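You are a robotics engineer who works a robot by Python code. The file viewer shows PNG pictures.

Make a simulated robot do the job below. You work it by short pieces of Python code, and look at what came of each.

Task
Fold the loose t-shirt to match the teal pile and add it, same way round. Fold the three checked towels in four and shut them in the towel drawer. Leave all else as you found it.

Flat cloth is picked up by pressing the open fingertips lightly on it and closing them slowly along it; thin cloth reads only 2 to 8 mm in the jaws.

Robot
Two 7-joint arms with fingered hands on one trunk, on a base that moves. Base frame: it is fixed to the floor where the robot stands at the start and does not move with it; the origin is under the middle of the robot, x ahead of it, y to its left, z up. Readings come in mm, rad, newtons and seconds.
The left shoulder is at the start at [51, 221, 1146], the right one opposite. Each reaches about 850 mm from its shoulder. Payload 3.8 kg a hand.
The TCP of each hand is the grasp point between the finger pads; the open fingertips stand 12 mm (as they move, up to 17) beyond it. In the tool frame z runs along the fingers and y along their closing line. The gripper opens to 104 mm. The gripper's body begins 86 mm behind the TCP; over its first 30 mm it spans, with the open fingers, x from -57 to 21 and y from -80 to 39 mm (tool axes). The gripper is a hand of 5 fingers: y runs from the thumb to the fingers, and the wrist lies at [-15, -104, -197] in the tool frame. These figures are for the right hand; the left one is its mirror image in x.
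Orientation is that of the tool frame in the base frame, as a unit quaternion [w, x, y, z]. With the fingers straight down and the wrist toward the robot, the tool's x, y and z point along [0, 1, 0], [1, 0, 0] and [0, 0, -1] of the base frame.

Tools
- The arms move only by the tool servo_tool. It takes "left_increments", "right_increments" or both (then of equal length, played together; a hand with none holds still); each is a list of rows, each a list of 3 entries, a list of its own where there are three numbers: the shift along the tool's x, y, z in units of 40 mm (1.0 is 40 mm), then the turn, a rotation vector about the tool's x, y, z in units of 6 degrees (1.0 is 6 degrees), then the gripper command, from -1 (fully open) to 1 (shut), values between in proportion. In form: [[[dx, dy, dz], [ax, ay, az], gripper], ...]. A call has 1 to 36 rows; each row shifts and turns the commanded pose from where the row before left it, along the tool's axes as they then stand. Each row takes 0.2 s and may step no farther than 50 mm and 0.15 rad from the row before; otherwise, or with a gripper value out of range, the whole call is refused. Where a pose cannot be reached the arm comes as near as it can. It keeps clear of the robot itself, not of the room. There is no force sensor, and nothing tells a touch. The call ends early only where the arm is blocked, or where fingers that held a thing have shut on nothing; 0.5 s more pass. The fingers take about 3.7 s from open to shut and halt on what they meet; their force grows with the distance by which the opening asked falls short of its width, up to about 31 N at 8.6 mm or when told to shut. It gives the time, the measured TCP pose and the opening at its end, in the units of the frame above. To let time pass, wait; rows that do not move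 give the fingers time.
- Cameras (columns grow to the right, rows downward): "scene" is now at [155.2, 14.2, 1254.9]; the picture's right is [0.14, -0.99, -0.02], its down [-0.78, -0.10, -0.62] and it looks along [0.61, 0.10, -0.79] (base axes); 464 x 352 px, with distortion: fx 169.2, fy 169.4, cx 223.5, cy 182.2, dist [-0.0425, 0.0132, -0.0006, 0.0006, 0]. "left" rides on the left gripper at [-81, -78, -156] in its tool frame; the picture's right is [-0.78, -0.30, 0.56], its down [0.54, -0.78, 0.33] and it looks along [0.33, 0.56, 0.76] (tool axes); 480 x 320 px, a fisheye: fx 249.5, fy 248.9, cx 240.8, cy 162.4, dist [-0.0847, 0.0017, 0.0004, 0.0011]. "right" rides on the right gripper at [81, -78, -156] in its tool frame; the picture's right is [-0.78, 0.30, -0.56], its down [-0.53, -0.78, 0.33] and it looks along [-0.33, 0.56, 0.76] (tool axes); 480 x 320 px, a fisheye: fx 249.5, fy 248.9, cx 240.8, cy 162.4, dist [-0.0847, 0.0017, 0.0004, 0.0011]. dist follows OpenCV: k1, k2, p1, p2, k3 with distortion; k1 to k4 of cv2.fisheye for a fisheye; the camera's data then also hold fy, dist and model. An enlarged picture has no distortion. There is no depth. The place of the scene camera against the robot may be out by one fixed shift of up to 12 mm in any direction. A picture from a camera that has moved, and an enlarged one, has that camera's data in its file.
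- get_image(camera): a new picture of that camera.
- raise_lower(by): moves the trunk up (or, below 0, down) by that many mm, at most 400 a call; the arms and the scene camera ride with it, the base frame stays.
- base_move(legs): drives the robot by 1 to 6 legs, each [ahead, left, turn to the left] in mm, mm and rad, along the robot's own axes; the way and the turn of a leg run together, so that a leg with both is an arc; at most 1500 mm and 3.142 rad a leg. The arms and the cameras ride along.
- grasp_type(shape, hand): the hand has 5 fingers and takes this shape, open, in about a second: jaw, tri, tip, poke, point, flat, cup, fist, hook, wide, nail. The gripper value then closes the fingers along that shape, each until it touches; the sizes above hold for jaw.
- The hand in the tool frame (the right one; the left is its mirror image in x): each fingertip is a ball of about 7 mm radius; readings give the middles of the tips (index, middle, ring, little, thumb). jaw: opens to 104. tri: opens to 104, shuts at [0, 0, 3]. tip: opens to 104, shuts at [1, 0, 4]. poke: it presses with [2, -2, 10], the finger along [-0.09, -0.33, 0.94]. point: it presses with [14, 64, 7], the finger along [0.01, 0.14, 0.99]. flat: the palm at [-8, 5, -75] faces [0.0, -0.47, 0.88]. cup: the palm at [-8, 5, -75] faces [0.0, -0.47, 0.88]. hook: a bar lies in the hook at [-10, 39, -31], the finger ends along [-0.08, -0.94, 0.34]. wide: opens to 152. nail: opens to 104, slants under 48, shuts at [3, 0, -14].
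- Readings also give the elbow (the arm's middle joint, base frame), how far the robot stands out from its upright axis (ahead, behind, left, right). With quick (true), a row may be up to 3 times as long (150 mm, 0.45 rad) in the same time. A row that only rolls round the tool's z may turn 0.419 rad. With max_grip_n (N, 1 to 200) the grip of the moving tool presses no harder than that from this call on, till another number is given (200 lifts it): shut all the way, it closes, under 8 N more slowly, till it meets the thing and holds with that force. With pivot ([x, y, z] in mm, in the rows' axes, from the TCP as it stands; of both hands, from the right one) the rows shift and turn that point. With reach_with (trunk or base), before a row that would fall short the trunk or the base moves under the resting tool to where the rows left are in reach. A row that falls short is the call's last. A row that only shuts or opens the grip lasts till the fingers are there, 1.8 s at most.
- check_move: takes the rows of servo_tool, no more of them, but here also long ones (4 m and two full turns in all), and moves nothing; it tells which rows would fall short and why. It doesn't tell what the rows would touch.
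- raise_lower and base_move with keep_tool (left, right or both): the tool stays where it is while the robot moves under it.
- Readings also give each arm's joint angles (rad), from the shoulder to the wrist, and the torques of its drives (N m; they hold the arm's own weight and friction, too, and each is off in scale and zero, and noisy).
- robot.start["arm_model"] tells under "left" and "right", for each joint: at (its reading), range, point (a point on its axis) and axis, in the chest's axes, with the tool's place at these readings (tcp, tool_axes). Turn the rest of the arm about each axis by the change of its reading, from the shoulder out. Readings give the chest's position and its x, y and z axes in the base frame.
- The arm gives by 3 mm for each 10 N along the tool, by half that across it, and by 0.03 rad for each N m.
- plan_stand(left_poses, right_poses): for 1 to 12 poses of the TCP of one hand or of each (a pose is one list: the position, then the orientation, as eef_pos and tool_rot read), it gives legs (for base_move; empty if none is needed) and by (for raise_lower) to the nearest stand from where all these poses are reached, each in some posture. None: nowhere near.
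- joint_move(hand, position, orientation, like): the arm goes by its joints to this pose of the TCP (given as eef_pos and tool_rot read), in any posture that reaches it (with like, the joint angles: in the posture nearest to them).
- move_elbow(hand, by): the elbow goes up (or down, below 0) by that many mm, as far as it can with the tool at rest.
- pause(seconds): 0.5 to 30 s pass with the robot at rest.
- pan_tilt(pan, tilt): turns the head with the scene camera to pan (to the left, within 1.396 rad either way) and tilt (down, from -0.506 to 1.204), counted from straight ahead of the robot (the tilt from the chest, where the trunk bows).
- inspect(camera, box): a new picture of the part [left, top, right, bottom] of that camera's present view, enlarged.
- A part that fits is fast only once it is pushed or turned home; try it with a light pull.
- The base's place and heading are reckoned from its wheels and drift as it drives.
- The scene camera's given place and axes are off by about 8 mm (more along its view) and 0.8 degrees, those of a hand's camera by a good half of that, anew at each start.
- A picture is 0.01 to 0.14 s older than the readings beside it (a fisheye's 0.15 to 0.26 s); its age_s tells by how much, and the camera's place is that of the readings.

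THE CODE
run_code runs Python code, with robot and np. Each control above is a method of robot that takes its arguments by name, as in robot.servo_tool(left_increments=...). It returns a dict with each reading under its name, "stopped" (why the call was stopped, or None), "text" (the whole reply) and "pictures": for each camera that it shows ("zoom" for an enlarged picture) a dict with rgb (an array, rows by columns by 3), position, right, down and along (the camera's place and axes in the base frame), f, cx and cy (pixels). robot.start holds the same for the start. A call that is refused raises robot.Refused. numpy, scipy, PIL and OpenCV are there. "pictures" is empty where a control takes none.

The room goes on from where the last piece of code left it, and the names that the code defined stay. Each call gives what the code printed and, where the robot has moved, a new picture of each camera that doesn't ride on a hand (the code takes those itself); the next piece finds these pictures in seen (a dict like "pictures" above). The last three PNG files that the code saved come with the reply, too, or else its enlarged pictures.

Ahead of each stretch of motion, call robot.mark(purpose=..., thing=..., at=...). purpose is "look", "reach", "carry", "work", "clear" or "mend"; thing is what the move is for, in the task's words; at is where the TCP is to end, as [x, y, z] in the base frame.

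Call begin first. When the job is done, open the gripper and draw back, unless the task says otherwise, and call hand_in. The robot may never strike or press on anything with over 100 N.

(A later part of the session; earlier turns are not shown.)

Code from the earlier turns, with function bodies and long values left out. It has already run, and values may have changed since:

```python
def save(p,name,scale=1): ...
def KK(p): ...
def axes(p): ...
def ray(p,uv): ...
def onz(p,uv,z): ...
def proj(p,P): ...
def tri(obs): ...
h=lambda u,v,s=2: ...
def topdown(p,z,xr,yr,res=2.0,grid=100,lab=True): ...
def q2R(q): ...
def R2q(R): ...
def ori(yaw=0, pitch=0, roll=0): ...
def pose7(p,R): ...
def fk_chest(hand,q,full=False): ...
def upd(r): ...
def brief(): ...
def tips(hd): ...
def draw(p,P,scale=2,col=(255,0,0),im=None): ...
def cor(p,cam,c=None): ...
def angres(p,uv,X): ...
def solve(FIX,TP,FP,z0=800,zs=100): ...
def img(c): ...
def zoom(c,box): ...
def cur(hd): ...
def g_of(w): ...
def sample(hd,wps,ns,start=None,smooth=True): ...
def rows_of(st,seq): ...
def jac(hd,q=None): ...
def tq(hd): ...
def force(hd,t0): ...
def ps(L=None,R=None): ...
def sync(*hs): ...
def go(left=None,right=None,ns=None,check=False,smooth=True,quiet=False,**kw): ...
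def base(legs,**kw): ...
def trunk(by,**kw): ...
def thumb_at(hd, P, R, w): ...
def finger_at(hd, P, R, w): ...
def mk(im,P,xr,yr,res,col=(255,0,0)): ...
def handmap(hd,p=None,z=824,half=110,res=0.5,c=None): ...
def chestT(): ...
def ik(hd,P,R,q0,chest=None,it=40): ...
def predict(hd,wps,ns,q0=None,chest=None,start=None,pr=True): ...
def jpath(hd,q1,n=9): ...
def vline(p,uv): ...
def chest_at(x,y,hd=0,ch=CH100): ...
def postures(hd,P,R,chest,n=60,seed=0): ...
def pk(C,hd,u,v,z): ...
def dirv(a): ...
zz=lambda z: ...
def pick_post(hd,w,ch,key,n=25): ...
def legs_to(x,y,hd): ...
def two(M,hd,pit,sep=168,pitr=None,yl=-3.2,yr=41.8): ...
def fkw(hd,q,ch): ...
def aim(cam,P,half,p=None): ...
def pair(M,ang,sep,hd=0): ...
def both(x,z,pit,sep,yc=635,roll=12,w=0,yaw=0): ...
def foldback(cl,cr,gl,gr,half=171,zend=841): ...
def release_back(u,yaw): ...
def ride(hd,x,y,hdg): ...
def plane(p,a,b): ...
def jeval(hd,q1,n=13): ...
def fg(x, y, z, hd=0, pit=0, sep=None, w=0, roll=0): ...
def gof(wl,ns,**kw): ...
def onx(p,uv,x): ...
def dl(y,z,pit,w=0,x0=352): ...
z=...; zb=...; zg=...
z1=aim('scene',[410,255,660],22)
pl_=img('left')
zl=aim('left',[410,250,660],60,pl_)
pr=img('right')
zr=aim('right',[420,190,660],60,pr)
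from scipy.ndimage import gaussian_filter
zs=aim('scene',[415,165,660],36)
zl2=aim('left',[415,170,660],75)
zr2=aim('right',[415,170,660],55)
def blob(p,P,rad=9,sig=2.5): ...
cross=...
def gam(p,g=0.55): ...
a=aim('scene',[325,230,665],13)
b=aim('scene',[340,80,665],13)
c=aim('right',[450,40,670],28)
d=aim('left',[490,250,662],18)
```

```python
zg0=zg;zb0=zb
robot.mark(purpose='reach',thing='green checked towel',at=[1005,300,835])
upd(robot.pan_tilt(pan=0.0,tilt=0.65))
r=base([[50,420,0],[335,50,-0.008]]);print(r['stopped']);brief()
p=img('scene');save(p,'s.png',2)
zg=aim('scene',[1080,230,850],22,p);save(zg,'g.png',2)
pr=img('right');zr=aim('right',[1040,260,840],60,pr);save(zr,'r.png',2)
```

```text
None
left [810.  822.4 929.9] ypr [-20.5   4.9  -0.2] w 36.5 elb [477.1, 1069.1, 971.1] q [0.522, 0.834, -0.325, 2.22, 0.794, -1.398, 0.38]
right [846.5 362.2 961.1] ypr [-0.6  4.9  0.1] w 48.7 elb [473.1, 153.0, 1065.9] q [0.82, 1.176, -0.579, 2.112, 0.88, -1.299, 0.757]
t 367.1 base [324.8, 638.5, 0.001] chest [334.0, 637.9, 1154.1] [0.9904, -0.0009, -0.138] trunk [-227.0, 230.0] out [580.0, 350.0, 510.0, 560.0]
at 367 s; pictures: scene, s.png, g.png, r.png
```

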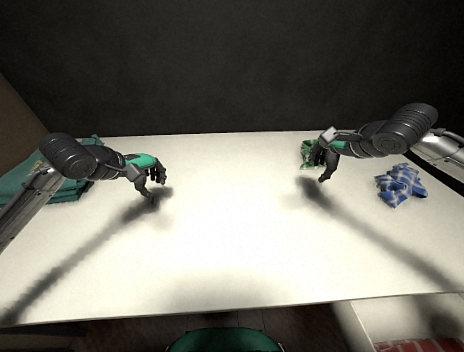

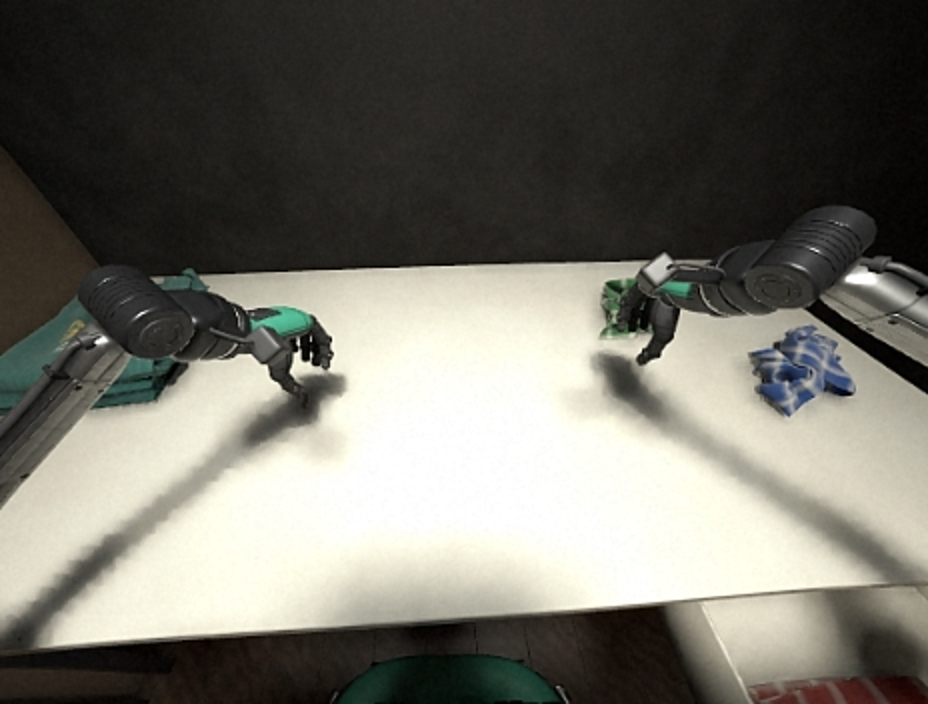

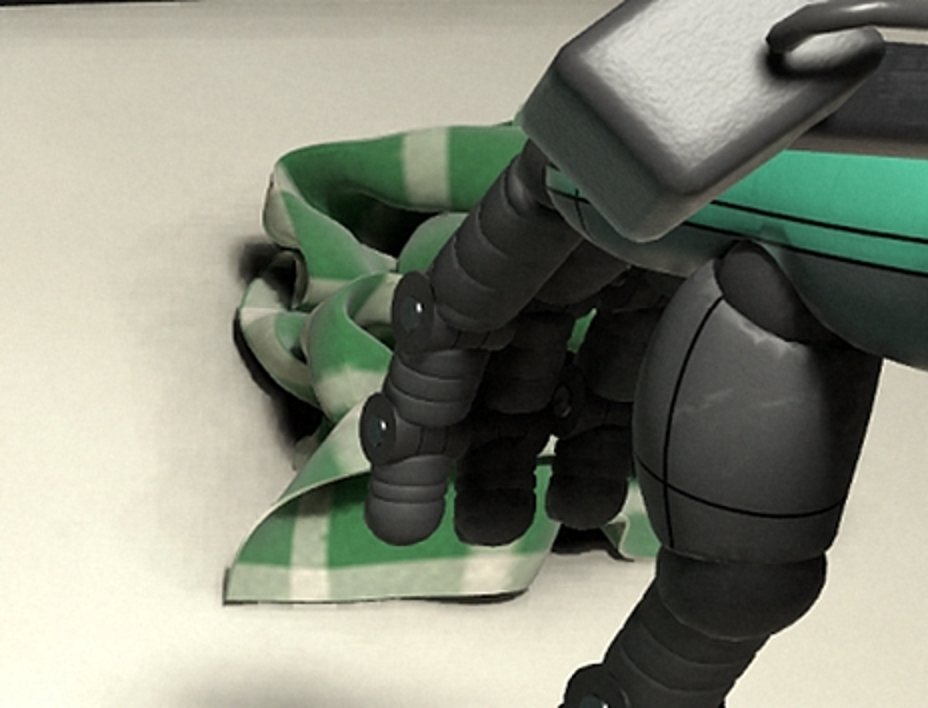

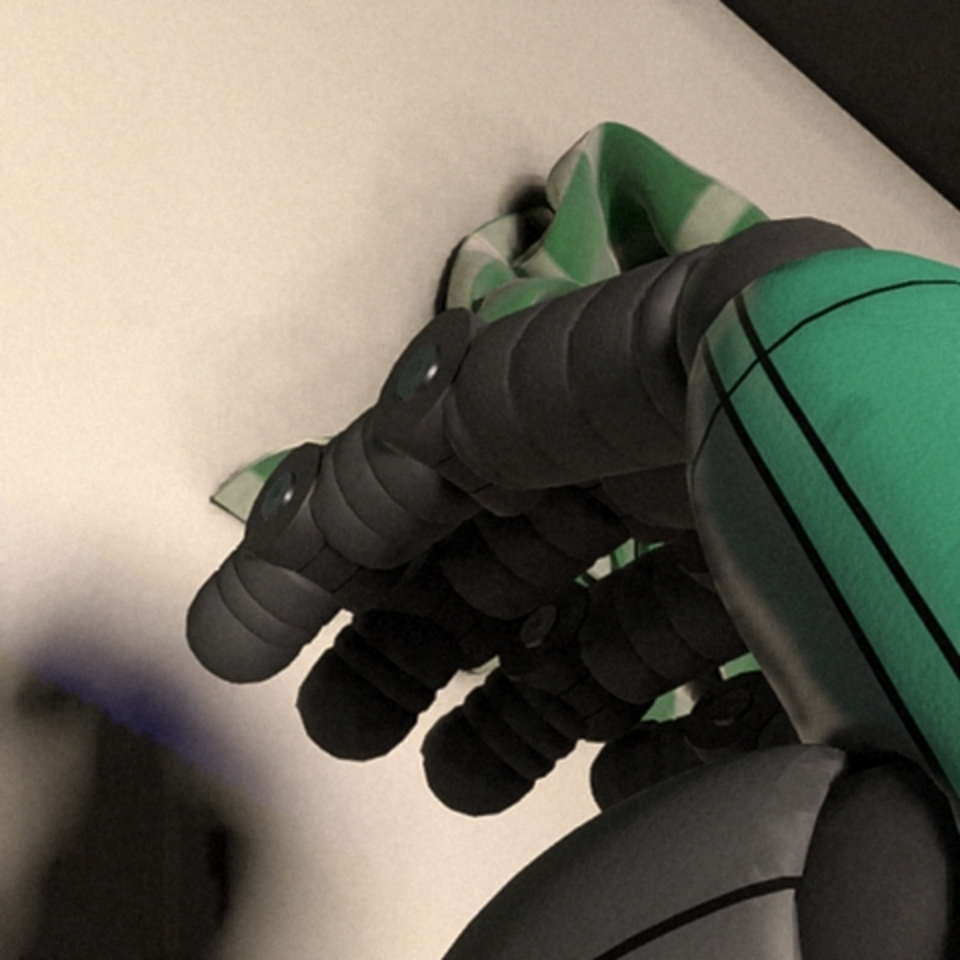

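```python
pl_=img('left');zl=aim('left',[1040,260,840],22,pl_);save(zl,'l.png',2)
zg2=aim('scene',[1010,285,835],10);save(zg2,'g.png',2)
print('corner',tri([(zg,h(224,603)),(zr,h(210,499))]), onz(zg,h(224,603),823), onz(zr,h(210,499),823),onz(zg0,h(135,603),823))
```

```text
Traceback (most recent call last):
  File "code135", line 1, in <module>
    pl_=img('left');zl=aim('left',[1040,260,840],22,pl_);save(zl,'l.png',2)
                       ~~~^^^^^^^^^^^^^^^^^^^^^^^^^^^^^^
  File "code82", line 7, in aim
    return zoom(cam,[max(0,u[0]-hx),max(0,u[1]-half),min(W,u[0]+hx),min(H,u[1]+half)])
  File "code12", line 4, in zoom
    def zoom(c,box): return cor(robot.inspect(camera=c,box=[int(b) for b in box])['pictures']['zoom'],c)
                                ~~~~~~~~~~~~~^^^^^^^^^^^^^^^^^^^^^^^^^^^^^^^^^^^^
Refused: -8 is not a number from 0 to 320
at 367 s; pictures: none, as the robot has not moved
```

```python
zg2=aim('scene',[1010,285,835],10);save(zg2,'g.png',2)
print('corner',tri([(zg,h(224,603)),(zr,h(210,499))]), onz(zg,h(224,603),823), onz(zr,h(210,499),823),onz(zg0,h(135,603),823))
print('edge pts',onz(zg,h(310,600),823),onz(zg0,h(203,602),823),onz(zg,h(520,592),823),onz(zg0,h(395,588),823))
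off=onz(zg,h(224,603),823)[0]-onz(zg0,h(135,603),823)[0]
g0=dict(zg0);g0['position']=np.array(zg0['position'])+off
print('stripe1 top',tri([(zg,h(315,487)),(g0,h(222,480))]))
print('stripe1 cross',tri([(zg,h(310,583)),(g0,h(204,587))]))
print('white corner up',tri([(zg,h(230,565)),(g0,h(139,572))]))
```

```text
corner (array([1015.215,  309.422,  816.693]), [0.9, 0.9]) [[1008.752  314.511  823.   ]] [[1008.972  311.771  823.   ]] [[1003.47   311.315  823.   ]]
edge pts [[1009.722  291.06   823.   ]] [[1004.35   288.488  823.   ]] [[1012.379  233.371  823.   ]] [[1014.534  224.111  823.   ]]
stripe1 top (array([1035.306,  286.218,  846.227]), [4.6, 4.6])
stripe1 cross (array([1012.637,  291.209,  826.496]), [0.0, 0.0])
white corner up (array([1015.833,  312.866,  830.023]), [0.2, 0.2])
at 367 s; pictures: g.png
```

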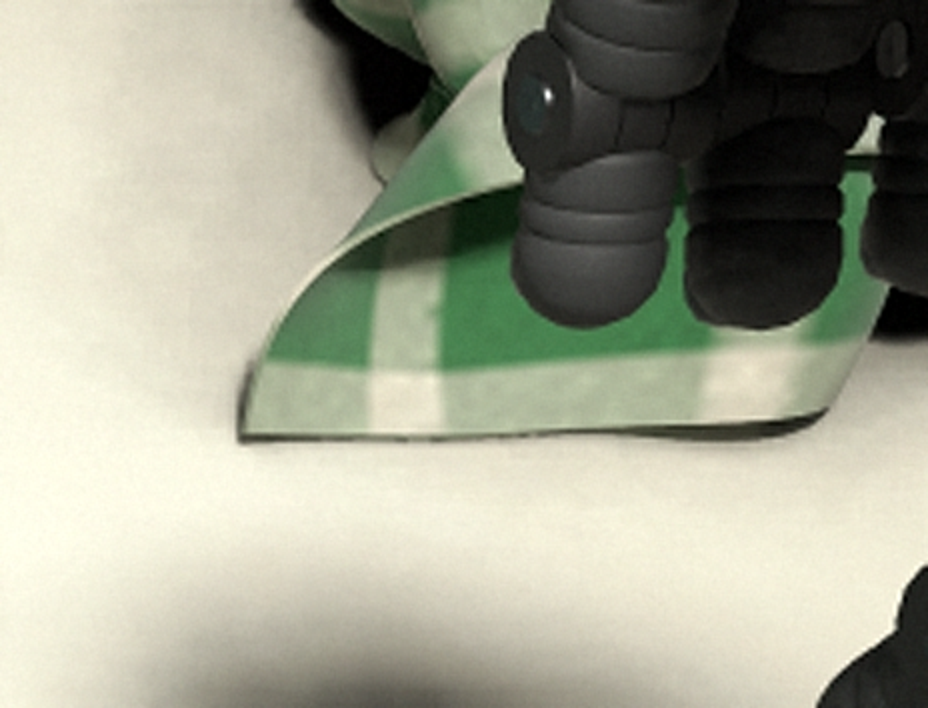

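```python
R0=ori(0,3,0);Pg=np.array([1028,295,831.])
W=[([960,325,925],ori(0,4,0),44),(Pg+zz(55),R0,42),(Pg,R0,42),(Pg+[1,0,0],R0,8),(Pg+[1,0,1],R0,0),(Pg+[1,0,1],R0,0)];ns=[4,3,3,7,2,2]
WU=[(Pg+zz(60),R0,0),([985,340,1050],ori(8,15,0),0),([900,480,1250],ori(25,35,0),0),([850,600,1320],ori(35,45,0),0)]
predict('right',W+WU,ns+[3,6,8,5])
if go(right=W,ns=ns,check=True):
    go(right=W,ns=ns)
    save(aim('scene',[1030,285,845],18),'g.png',2);save(aim('right',Pg,80),'r.png',2)
```

```text
right [960. 325. 925.] e 0 0.00 elb [ 540.  203. 1037.] wr [ 842.  310. 1114.] [ 1.    0.88 -0.68  1.57  0.83 -1.19  0.44]
right [1028.  295.  886.] e 0 0.00 elb [ 588.  249. 1039.] wr [ 913.  280. 1077.] [ 1.14  0.68 -0.73  1.09  0.84 -1.05  0.19]
right [1028.  295.  831.] e 0 0.00 elb [ 585.  258. 1022.] wr [ 913.  280. 1022.] [ 1.08  0.64 -0.74  1.01  0.83 -0.93  0.18]
right [1029.  295.  831.] e 0 0.00 elb [ 586.  259. 1023.] wr [ 914.  280. 1022.] [ 1.08  0.64 -0.74  1.    0.83 -0.93  0.17]
right [1029.  295.  832.] e 0 0.00 elb [ 586.  258. 1023.] wr [ 914.  280. 1023.] [ 1.09  0.64 -0.74  1.01  0.83 -0.94  0.17]
right [1029.  295.  832.] e 0 0.00 elb [ 586.  258. 1023.] wr [ 914.  280. 1023.] [ 1.09  0.64 -0.74  1.01  0.83 -0.94  0.17]
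right [1028.  295.  891.] e 0 0.00 elb [ 588.  249. 1041.] wr [ 913.  280. 1082.] [ 1.15  0.68 -0.73  1.09  0.84 -1.06  0.19]
right [ 985.  340. 1050.] e 0 0.00 elb [ 559.  205. 1066.] wr [ 837.  304. 1213.] [ 1.17  0.86 -0.61  1.57  0.93 -1.2   0.28]
right [ 900.  480. 1250.] e 0 0.00 elb [ 585.  219. 1103.] wr [ 726.  382. 1352.] [ 1.38  0.79 -0.5   1.91  1.04 -1.27  0.37]
right [ 850.  600. 1320.] e 0 0.00 elb [ 627.  271. 1126.] wr [ 684.  465. 1386.] [ 1.52  0.57 -0.56  1.97  0.96 -1.25  0.5 ]
max step 33 mm 0.006 rad; every row is in reach
right at [1030.1  295.6  832.9] err [1.1 0.6 0.9] ang 0.006 w 8.4
at 373 s; pictures: scene, g.png, r.png
```

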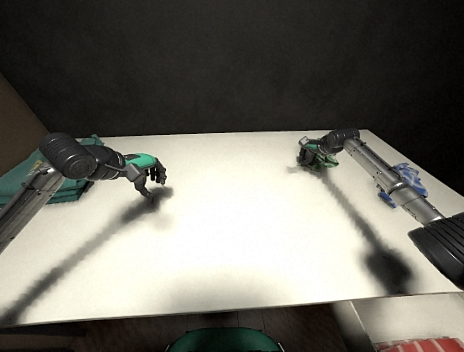

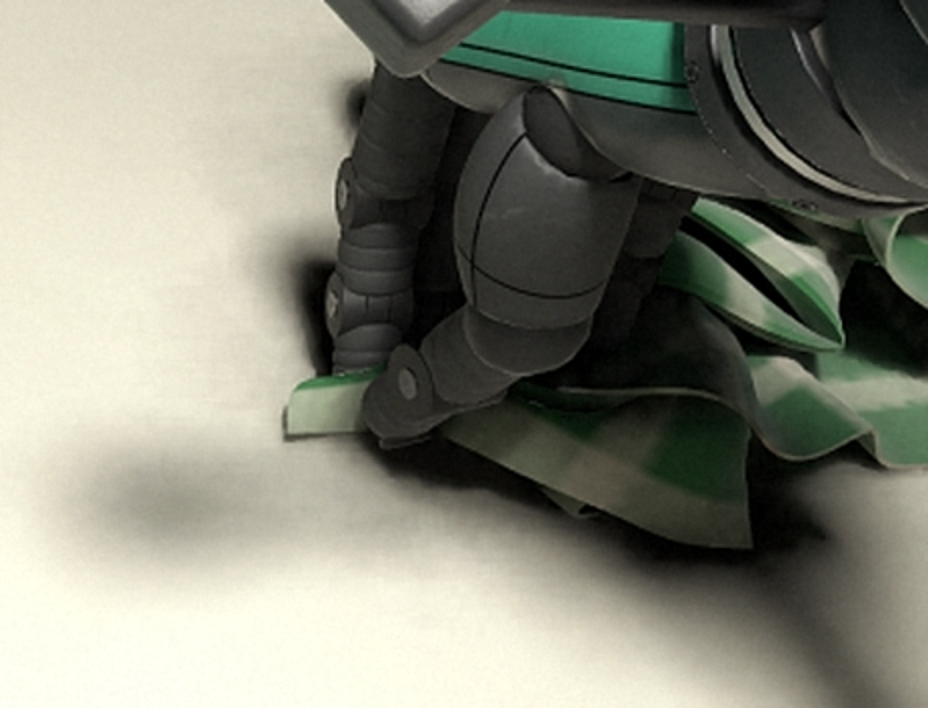

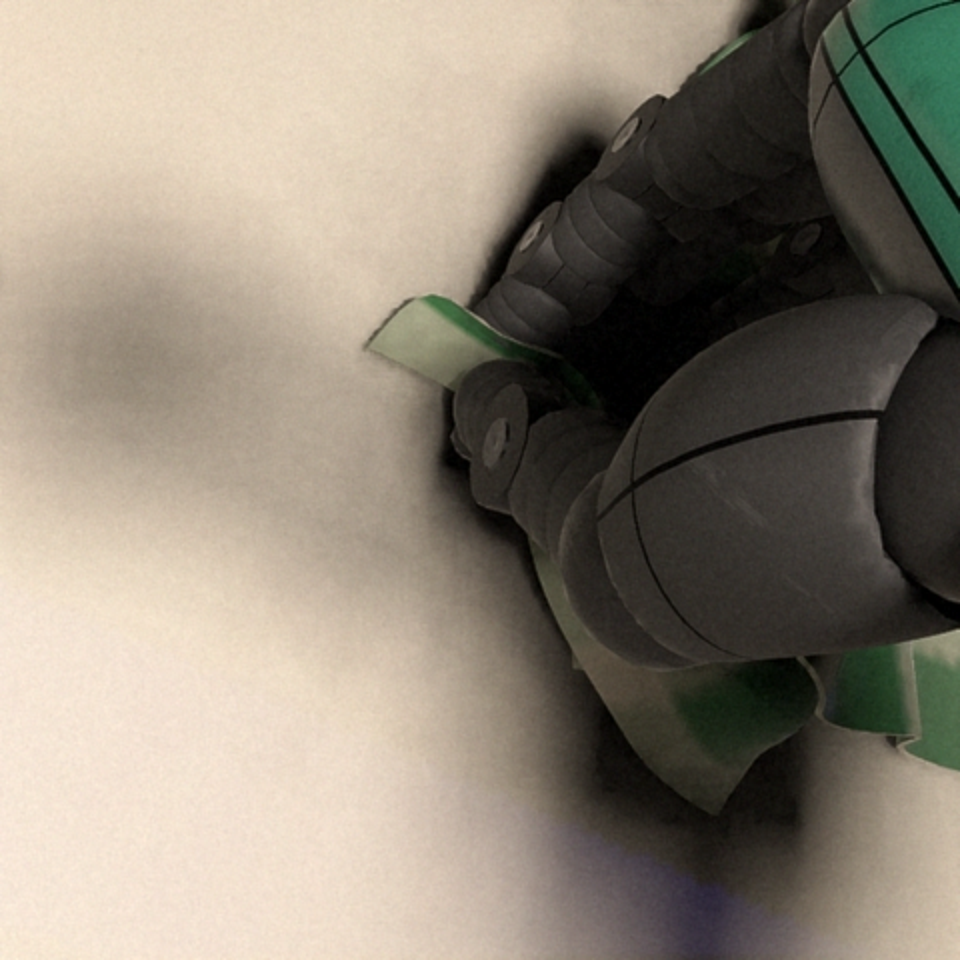

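```python
WL=[([808,826,945],ori(-17,4,-10),36),([800,835,990],ori(-10,2,-35),36),([792,840,1030],ori(-3,0,-62),36),([790,840,1050],ori(0,0,-78),36)]
ns=[3,6,8,5]
predict('left',WL,ns)
if go(left=WL,right=WU,ns=ns,check=True):
    robot.mark(purpose='work',thing='green checked towel (unfold it)',at=[850,600,1320])
    go(left=WL,right=WU,ns=ns)
    upd(robot.pan_tilt(pan=0.0,tilt=0.35))
    zs=aim('scene',[850,600,1050],125);save(zs,'z.png',2);pl_=img('left');save(pl_,'l.png',2)
```

```text
left [808. 826. 945.] e 0 0.00 elb [ 472. 1070.  969.] wr [ 710.  907. 1129.] [ 0.5   0.83 -0.21  2.18  0.95 -1.4   0.42]
left [800. 835. 990.] e 0 0.00 elb [ 455. 1063.  954.] wr [ 714.  978. 1139.] [ 0.39  0.77  0.06  2.11  1.28 -1.39  0.51]
left [ 792.  840. 1030.] e 0 0.00 elb [ 429. 1032.  918.] wr [ 697. 1026. 1109.] [ 0.25  0.6   0.29  2.08  1.5  -1.32  0.64]
left [ 790.  840. 1050.] e 0 0.00 elb [414. 999. 894.] wr [ 686. 1036. 1076.] [ 0.19  0.46  0.37  2.08  1.59 -1.25  0.67]
max step 34 mm 0.075 rad; every row is in reach
left at [ 791.3  839.9 1049.8] err [ 1.3 -0.1 -0.2] ang 0.005 w 36.0
right at [ 850.7  599.5 1318.8] err [ 0.7 -0.5 -1.2] ang 0.005 w 4.6
at 380 s; pictures: scene, z.png, l.png
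```

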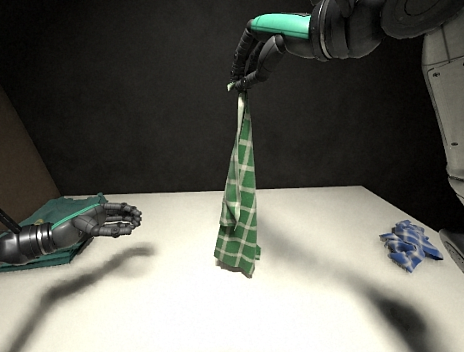

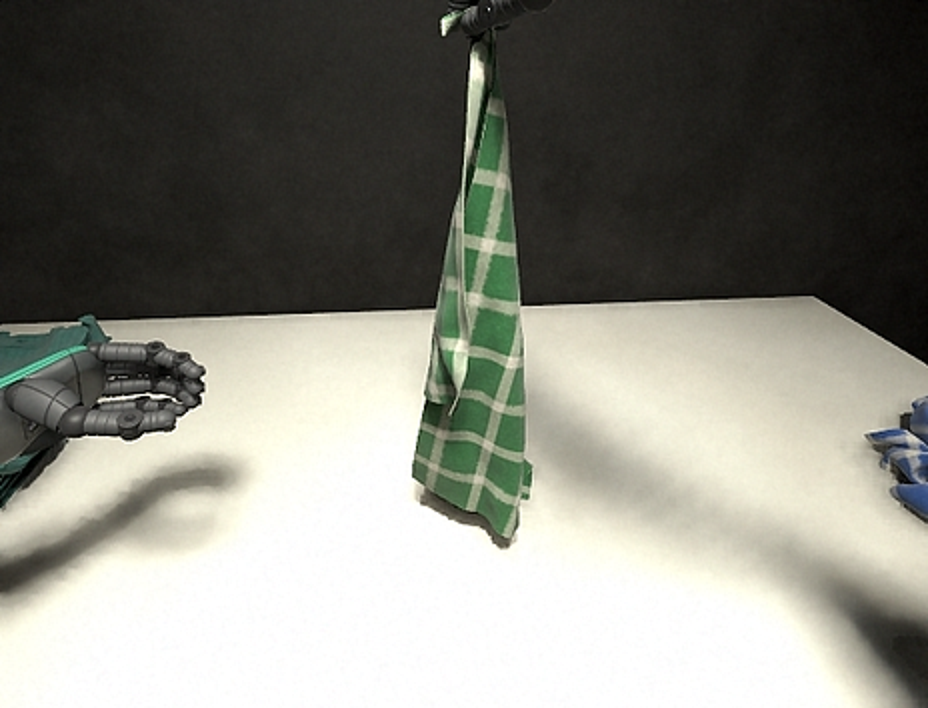

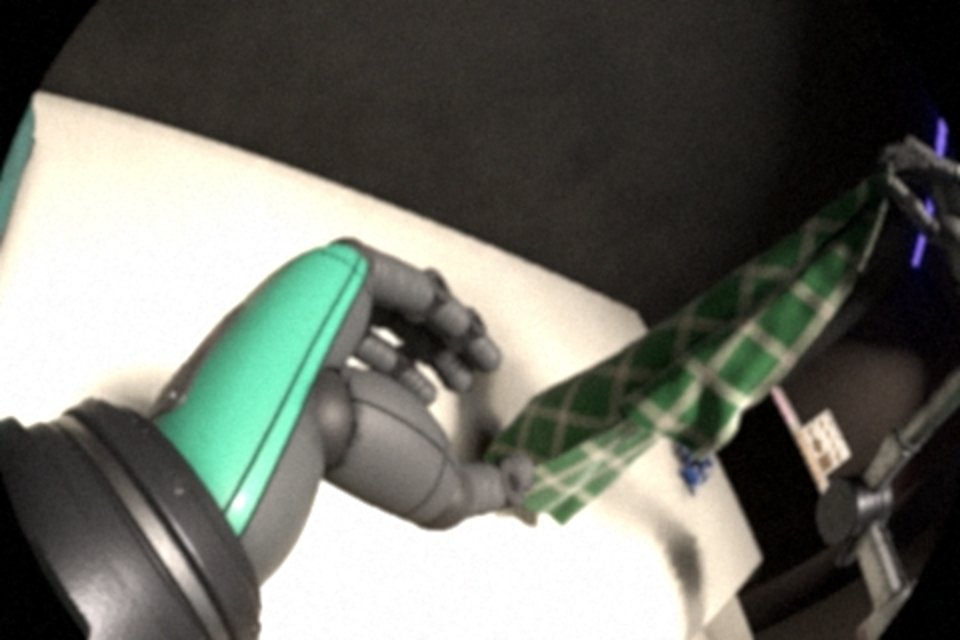

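```python
Cc=tri([(zs,h(452,412)),(pl_,h(718,450))]);print(Cc)
z1=aim('scene',Cc[0]+[15,0,25],26);save(z1,'z.png',2)
zl=aim('left',Cc[0]+[15,0,25],55);save(zl,'l.png',2)
save(img('right'),'r.png',2)
```

```text
(array([ 766.32 ,  618.066, 1059.99 ]), [3.0, 3.0])
at 384 s; pictures: z.png, l.png, r.png
```

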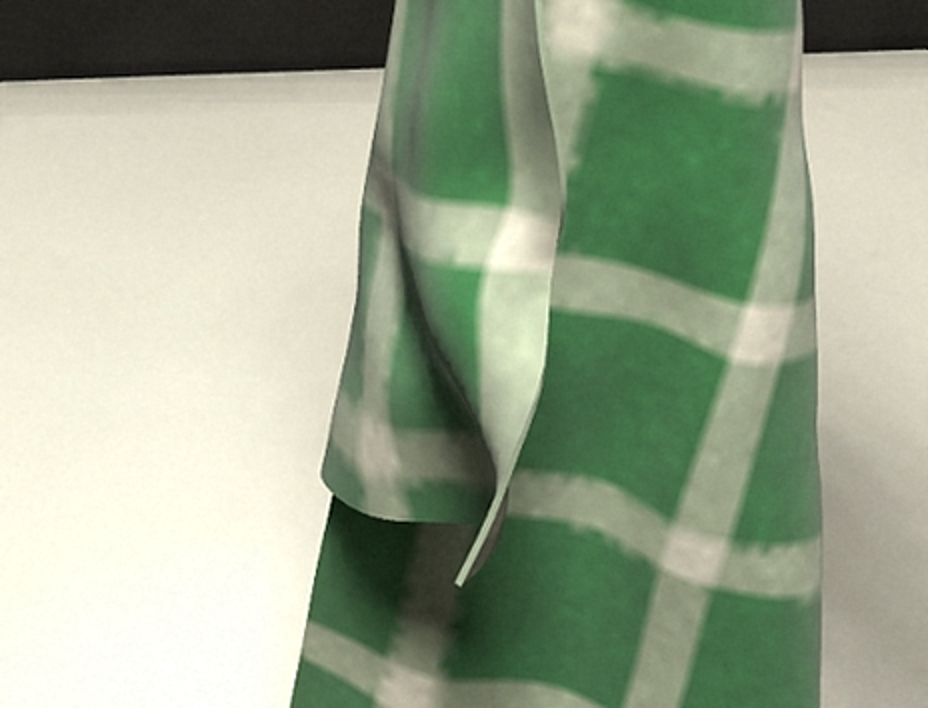

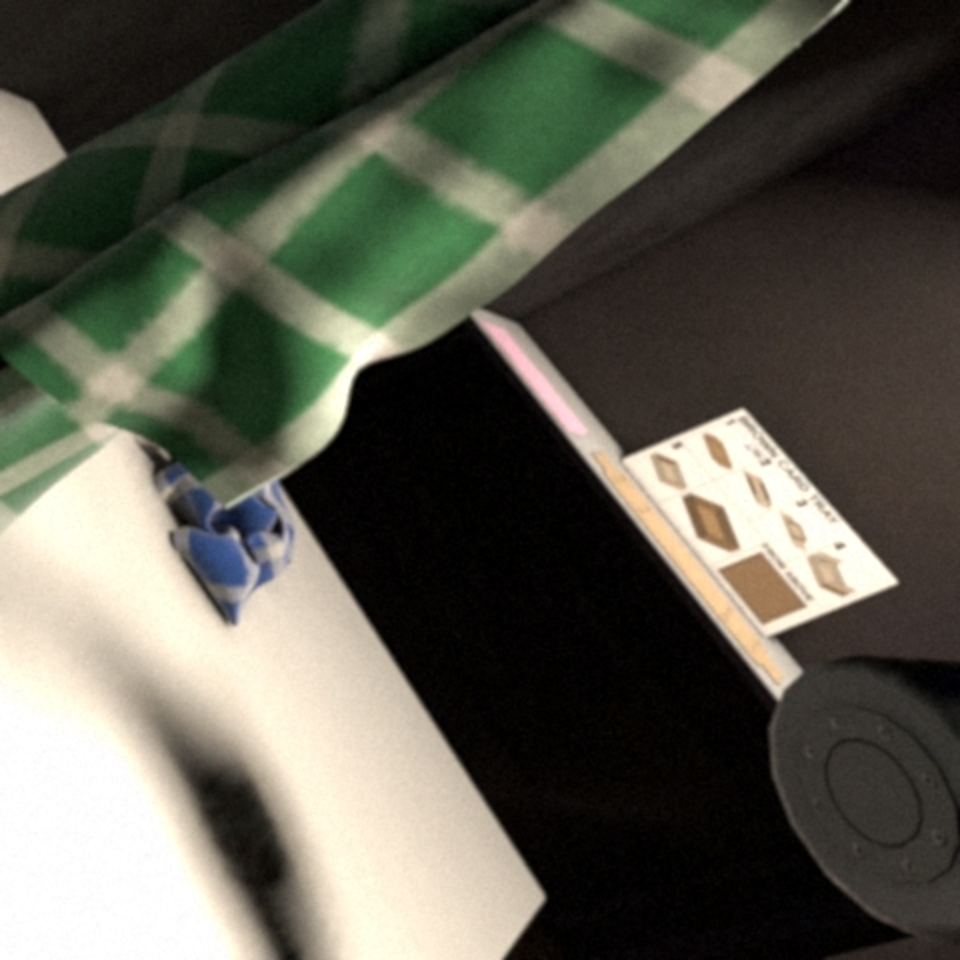

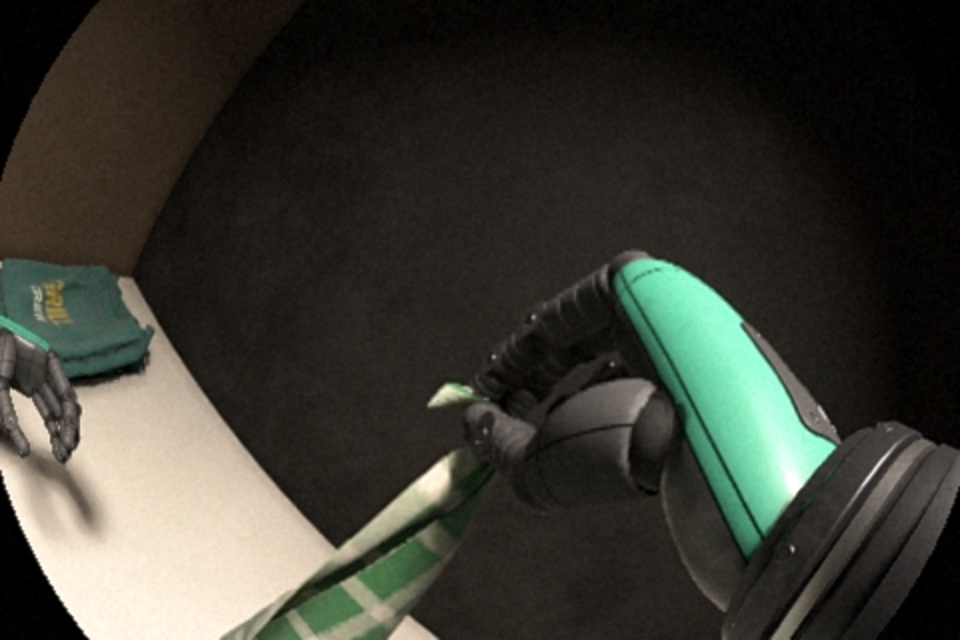

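```python
pts={'corner':((458,584),(222,503)),'b1':((494,505),(262,467)),'b2':((527,235),(370,345)),'in1':((378,447),(113,385)),'edge_end':((322,476),(3,352))}
for k,(a,b) in pts.items(): print(k,tri([(z1,h(*a)),(zl,h(*b))]))
print(cur('right')[0])
```

```text
corner (array([ 773.902,  620.338, 1043.869]), [1.4, 1.4])
b1 (array([ 778.298,  614.487, 1056.572]), [1.4, 1.4])
b2 (array([ 793.951,  609.142, 1097.342]), [2.2, 2.2])
in1 (array([ 812.478,  632.498, 1038.876]), [2.3, 2.3])
edge_end (array([ 833.024,  642.564, 1016.864]), [0.6, 0.6])
[ 850.8  600.  1318.5]
at 384 s; pictures: none, as the robot has not moved
```

```python
WR=[([850,600,1380],ori(-15,45,0),0)];WL=[([785,780,1110],ori(18,0,-85),36)]
predict('right',WR,[9]);predict('left',WL+[([825,655,1120],ori(22,0,-85),36)],[9,4])
if go(left=WL,right=WR,ns=[9],check=True):
    go(left=WL,right=WR,ns=[9])
    robot.pause(seconds=1.0)
    z1=aim('scene',[825,660,1125],34);save(z1,'z.png',2)
    zl=aim('left',[825,660,1125],75);save(zl,'l.png',2)
```

```text
right [ 850.  600. 1380.] e 0 0.00 elb [ 646.  375. 1251.] wr [ 640.  641. 1446.] [ 2.01  0.22 -0.96  1.69  0.34 -1.97  0.98]
left [ 785.  780. 1110.] e 0 0.00 elb [396. 965. 877.] wr [ 625.  936. 1112.] [ 0.11  0.35  0.24  2.46  1.05 -1.01  1.21]
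left [ 825.  655. 1120.] e 0 0.00 elb [462. 890. 871.] wr [ 654.  799. 1122.] [ 0.34  0.13 -0.25  2.38  0.38 -1.03  1.48]
max step 9 mm 0.097 rad; every row is in reach
left at [ 785.7  780.4 1109.9] err [ 0.7  0.4 -0.1] ang 0.005 w 36.0
right at [ 850.5  600.3 1379.3] err [ 0.5  0.3 -0.7] ang 0.005 w 4.3
at 388 s; pictures: scene, z.png, l.png
```

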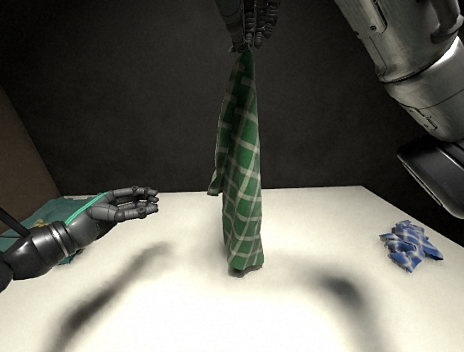

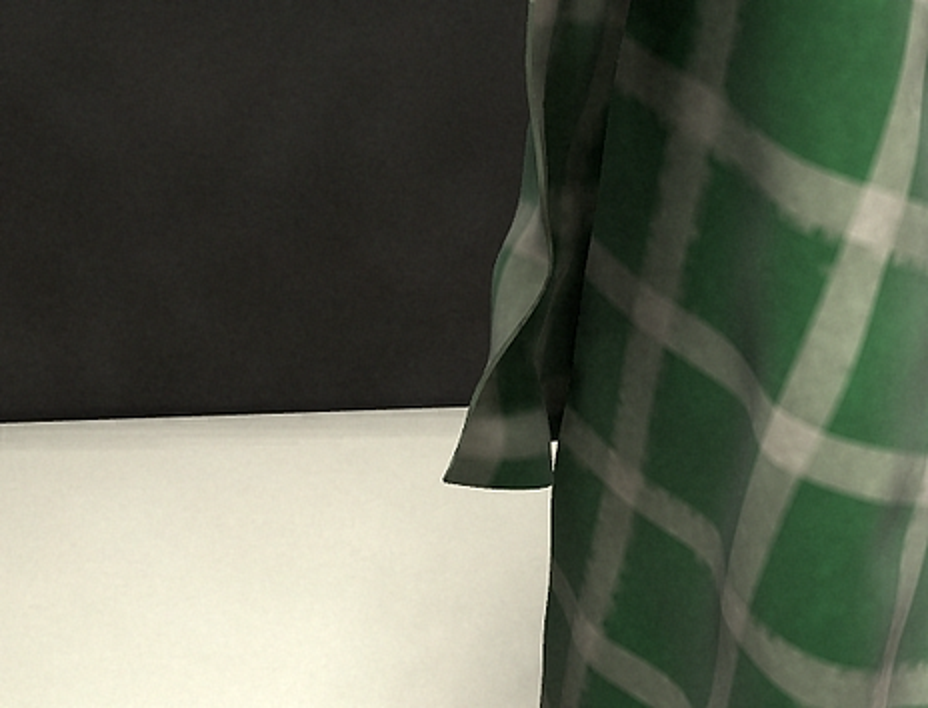

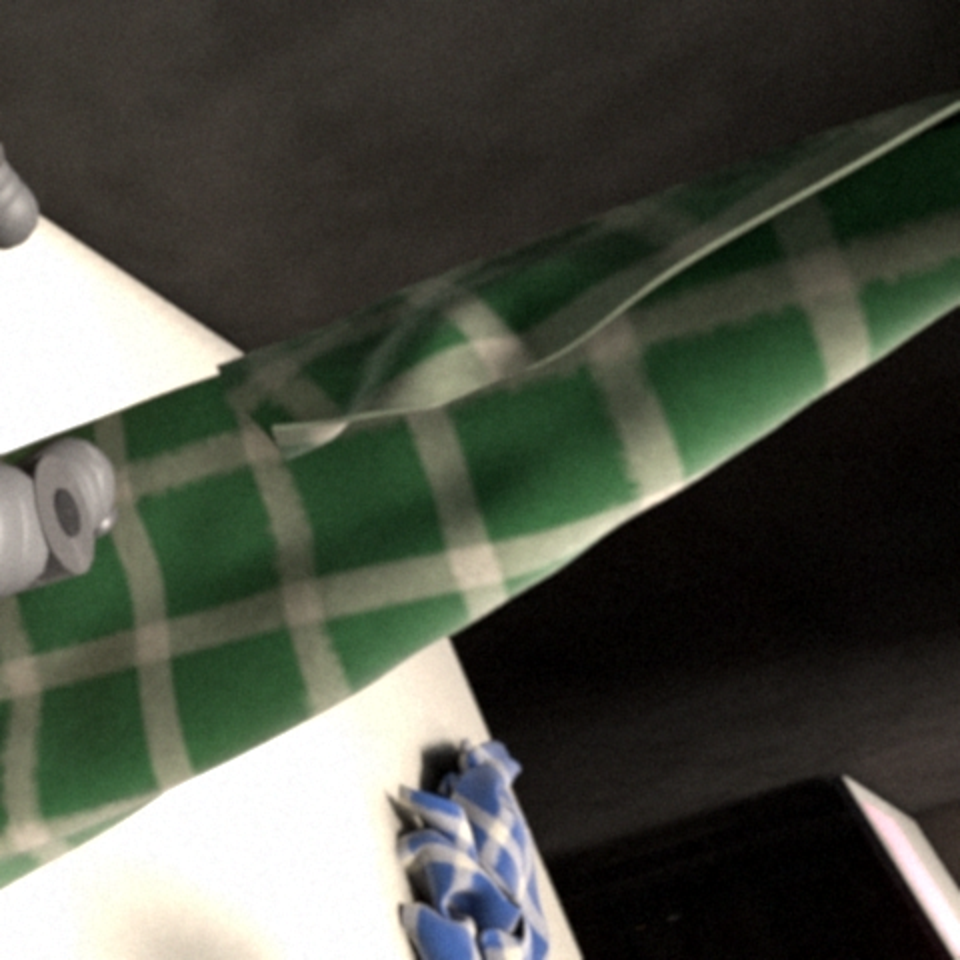

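```python
pts={'corner':((443,481),(275,427)),'b1':((462,430),(325,430)),'b2':((550,268),(525,368)),'long':((535,488),(283,458))}
for k,(a,b) in pts.items(): print(k,tri([(z1,h(*a)),(zl,h(*b))]))
print(zl['position'],z1['position'])
z1b=aim('scene',[825,660,1125],34);zlb=aim('left',[815,665,1115],30);save(zlb,'l.png',2);save(z1b,'z.png',2)
```

```text
corner (array([ 820.64 ,  666.903, 1099.808]), [3.7, 3.7])
b1 (array([ 817.697,  662.135, 1111.957]), [1.3, 1.3])
b2 (array([ 817.523,  643.26 , 1154.416]), [4.7, 4.7])
long (array([ 825.998,  646.81 , 1092.013]), [1.9, 1.9])
[ 663.988  898.712 1202.966] [ 498.259  639.762 1306.893]
at 389 s; pictures: l.png, z.png
```

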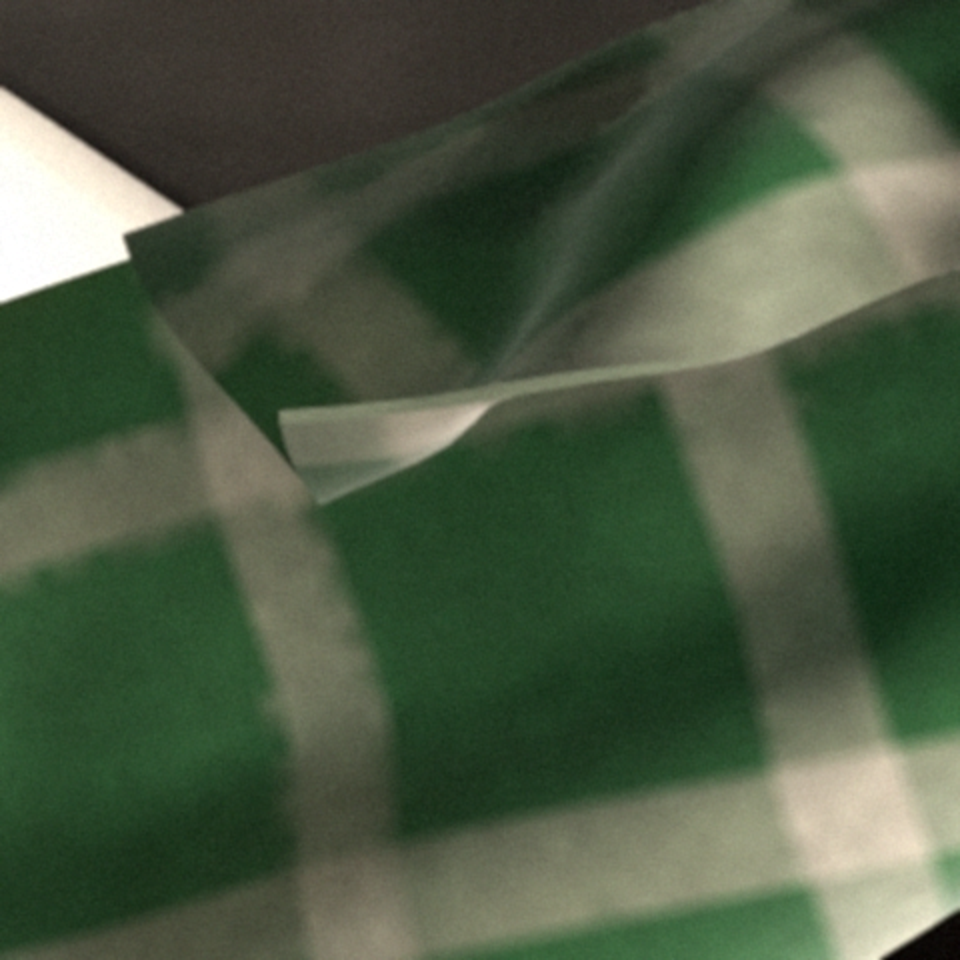

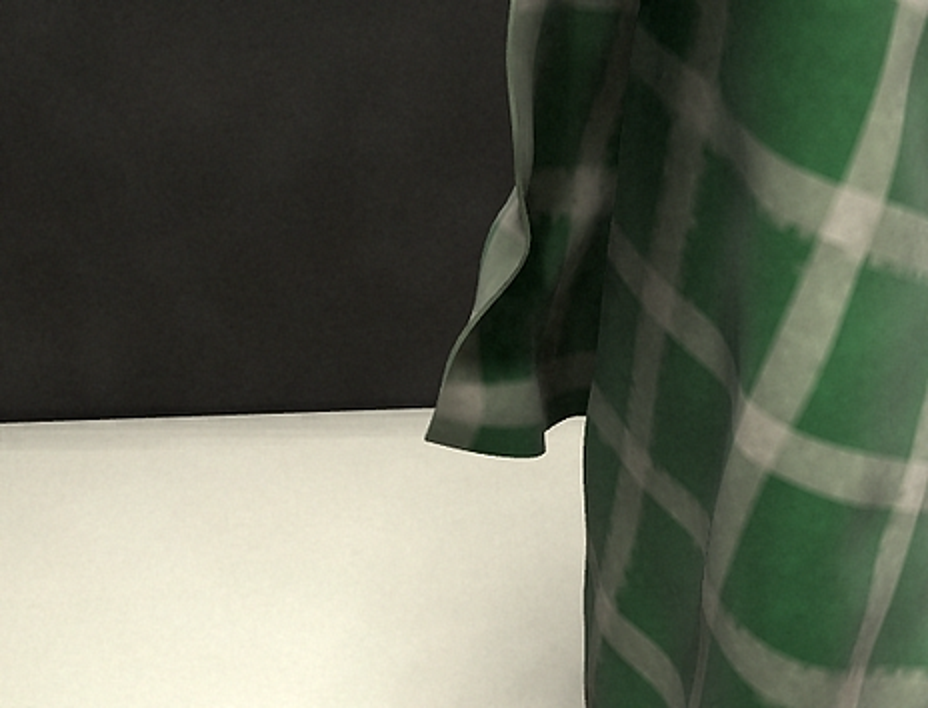

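```python
z1b=aim('scene',[825,660,1115],20);zlb=aim('left',[820,660,1115],34);z1c=aim('scene',[825,660,1115],20)
print(np.abs(z1b['rgb'].astype(float)-z1c['rgb']).mean())
save(zlb,'l.png',2);save(z1b,'z.png',2)
```

```text
1.8458584973050198
at 389 s; pictures: l.png, z.png
```

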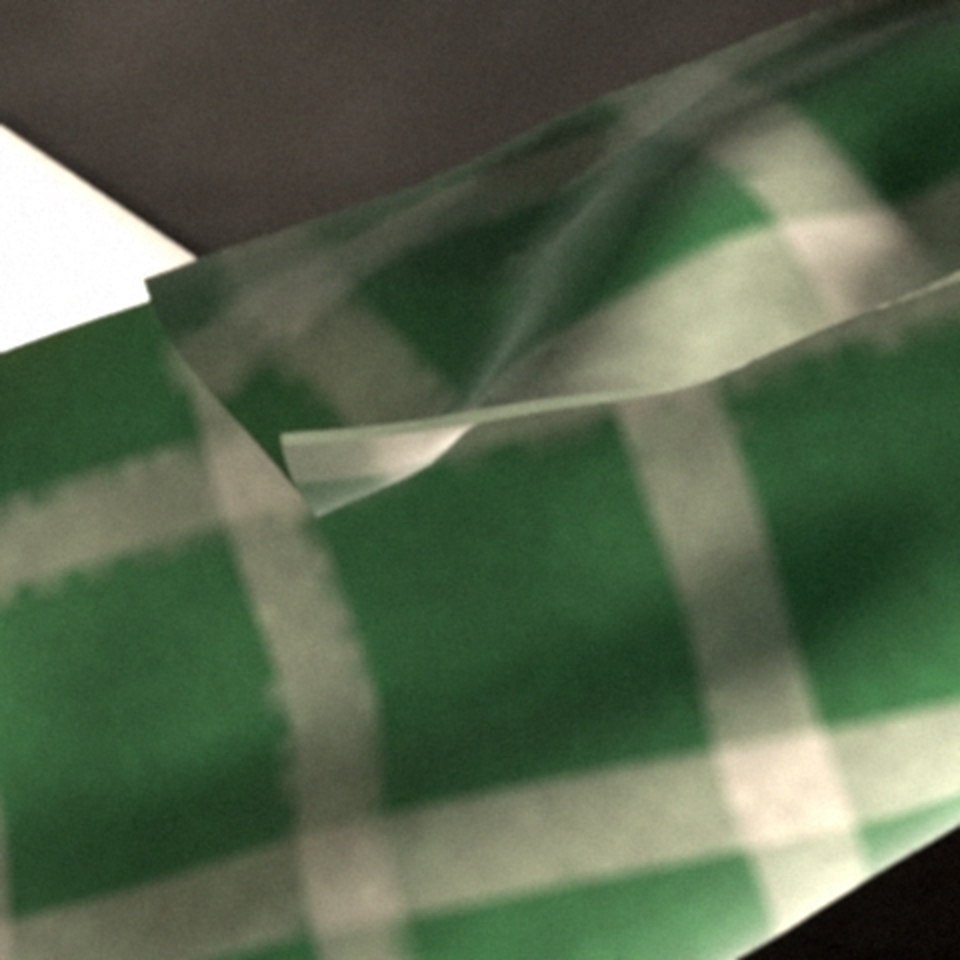

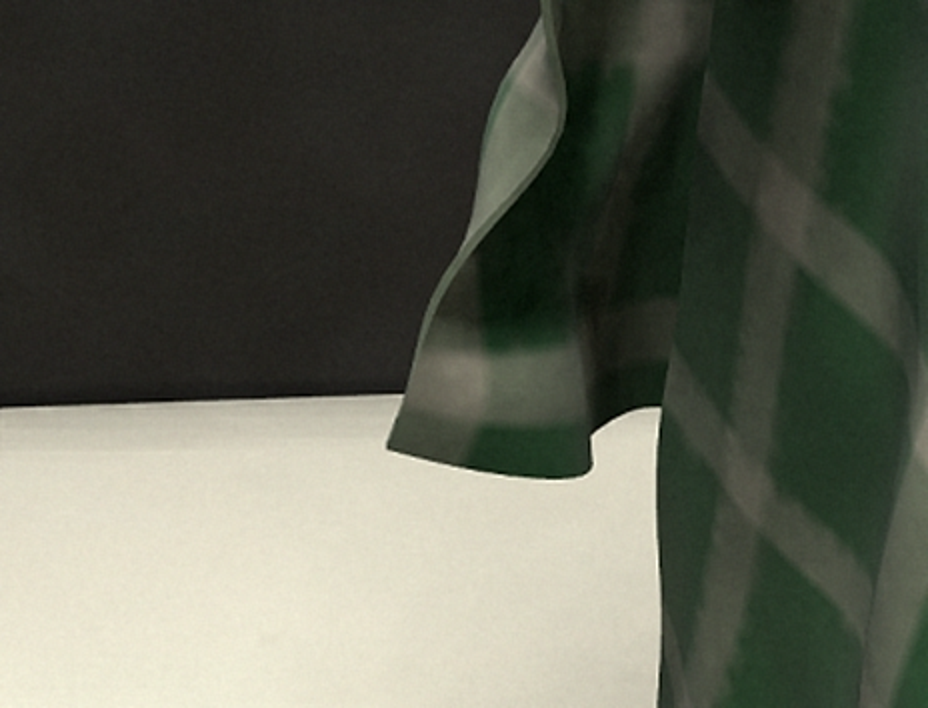

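```python
pts={'corner':((388,447),(281,435)),'b1':((415,365),(410,424)),'b2':((562,100),(800,345)),'borderend':((470,467),(292,480)),'turn':((575,477),(317,517)),'far':((650,408),(146,281))}
for k,(a,b) in pts.items(): print(k,tri([(z1b,h(*a)),(zlb,h(*b))]))
```

```text
corner (array([ 822.634,  670.597, 1104.417]), [0.5, 0.5])
b1 (array([ 820.197,  666.45 , 1116.702]), [1.7, 1.7])
b2 (array([ 821.297,  647.074, 1150.717]), [3.7, 3.7])
borderend (array([ 824.701,  660.271, 1099.711]), [0.7, 0.7])
turn (array([ 828.602,  646.695, 1095.328]), [0.9, 0.9])
far (array([ 874.424,  636.299, 1078.842]), [0.3, 0.3])
at 389 s; pictures: none, as the robot has not moved
```

```python
zs=aim('scene',[850,600,930],34);save(zs,'z.png',2)
pl_=img('left');save(pl_,'l.png',2)
pr=img('right');zr=aim('right',[850,600,950],50,pr);save(zr,'r.png',2)
```

```text
at 389 s; pictures: z.png, l.png, r.png
```

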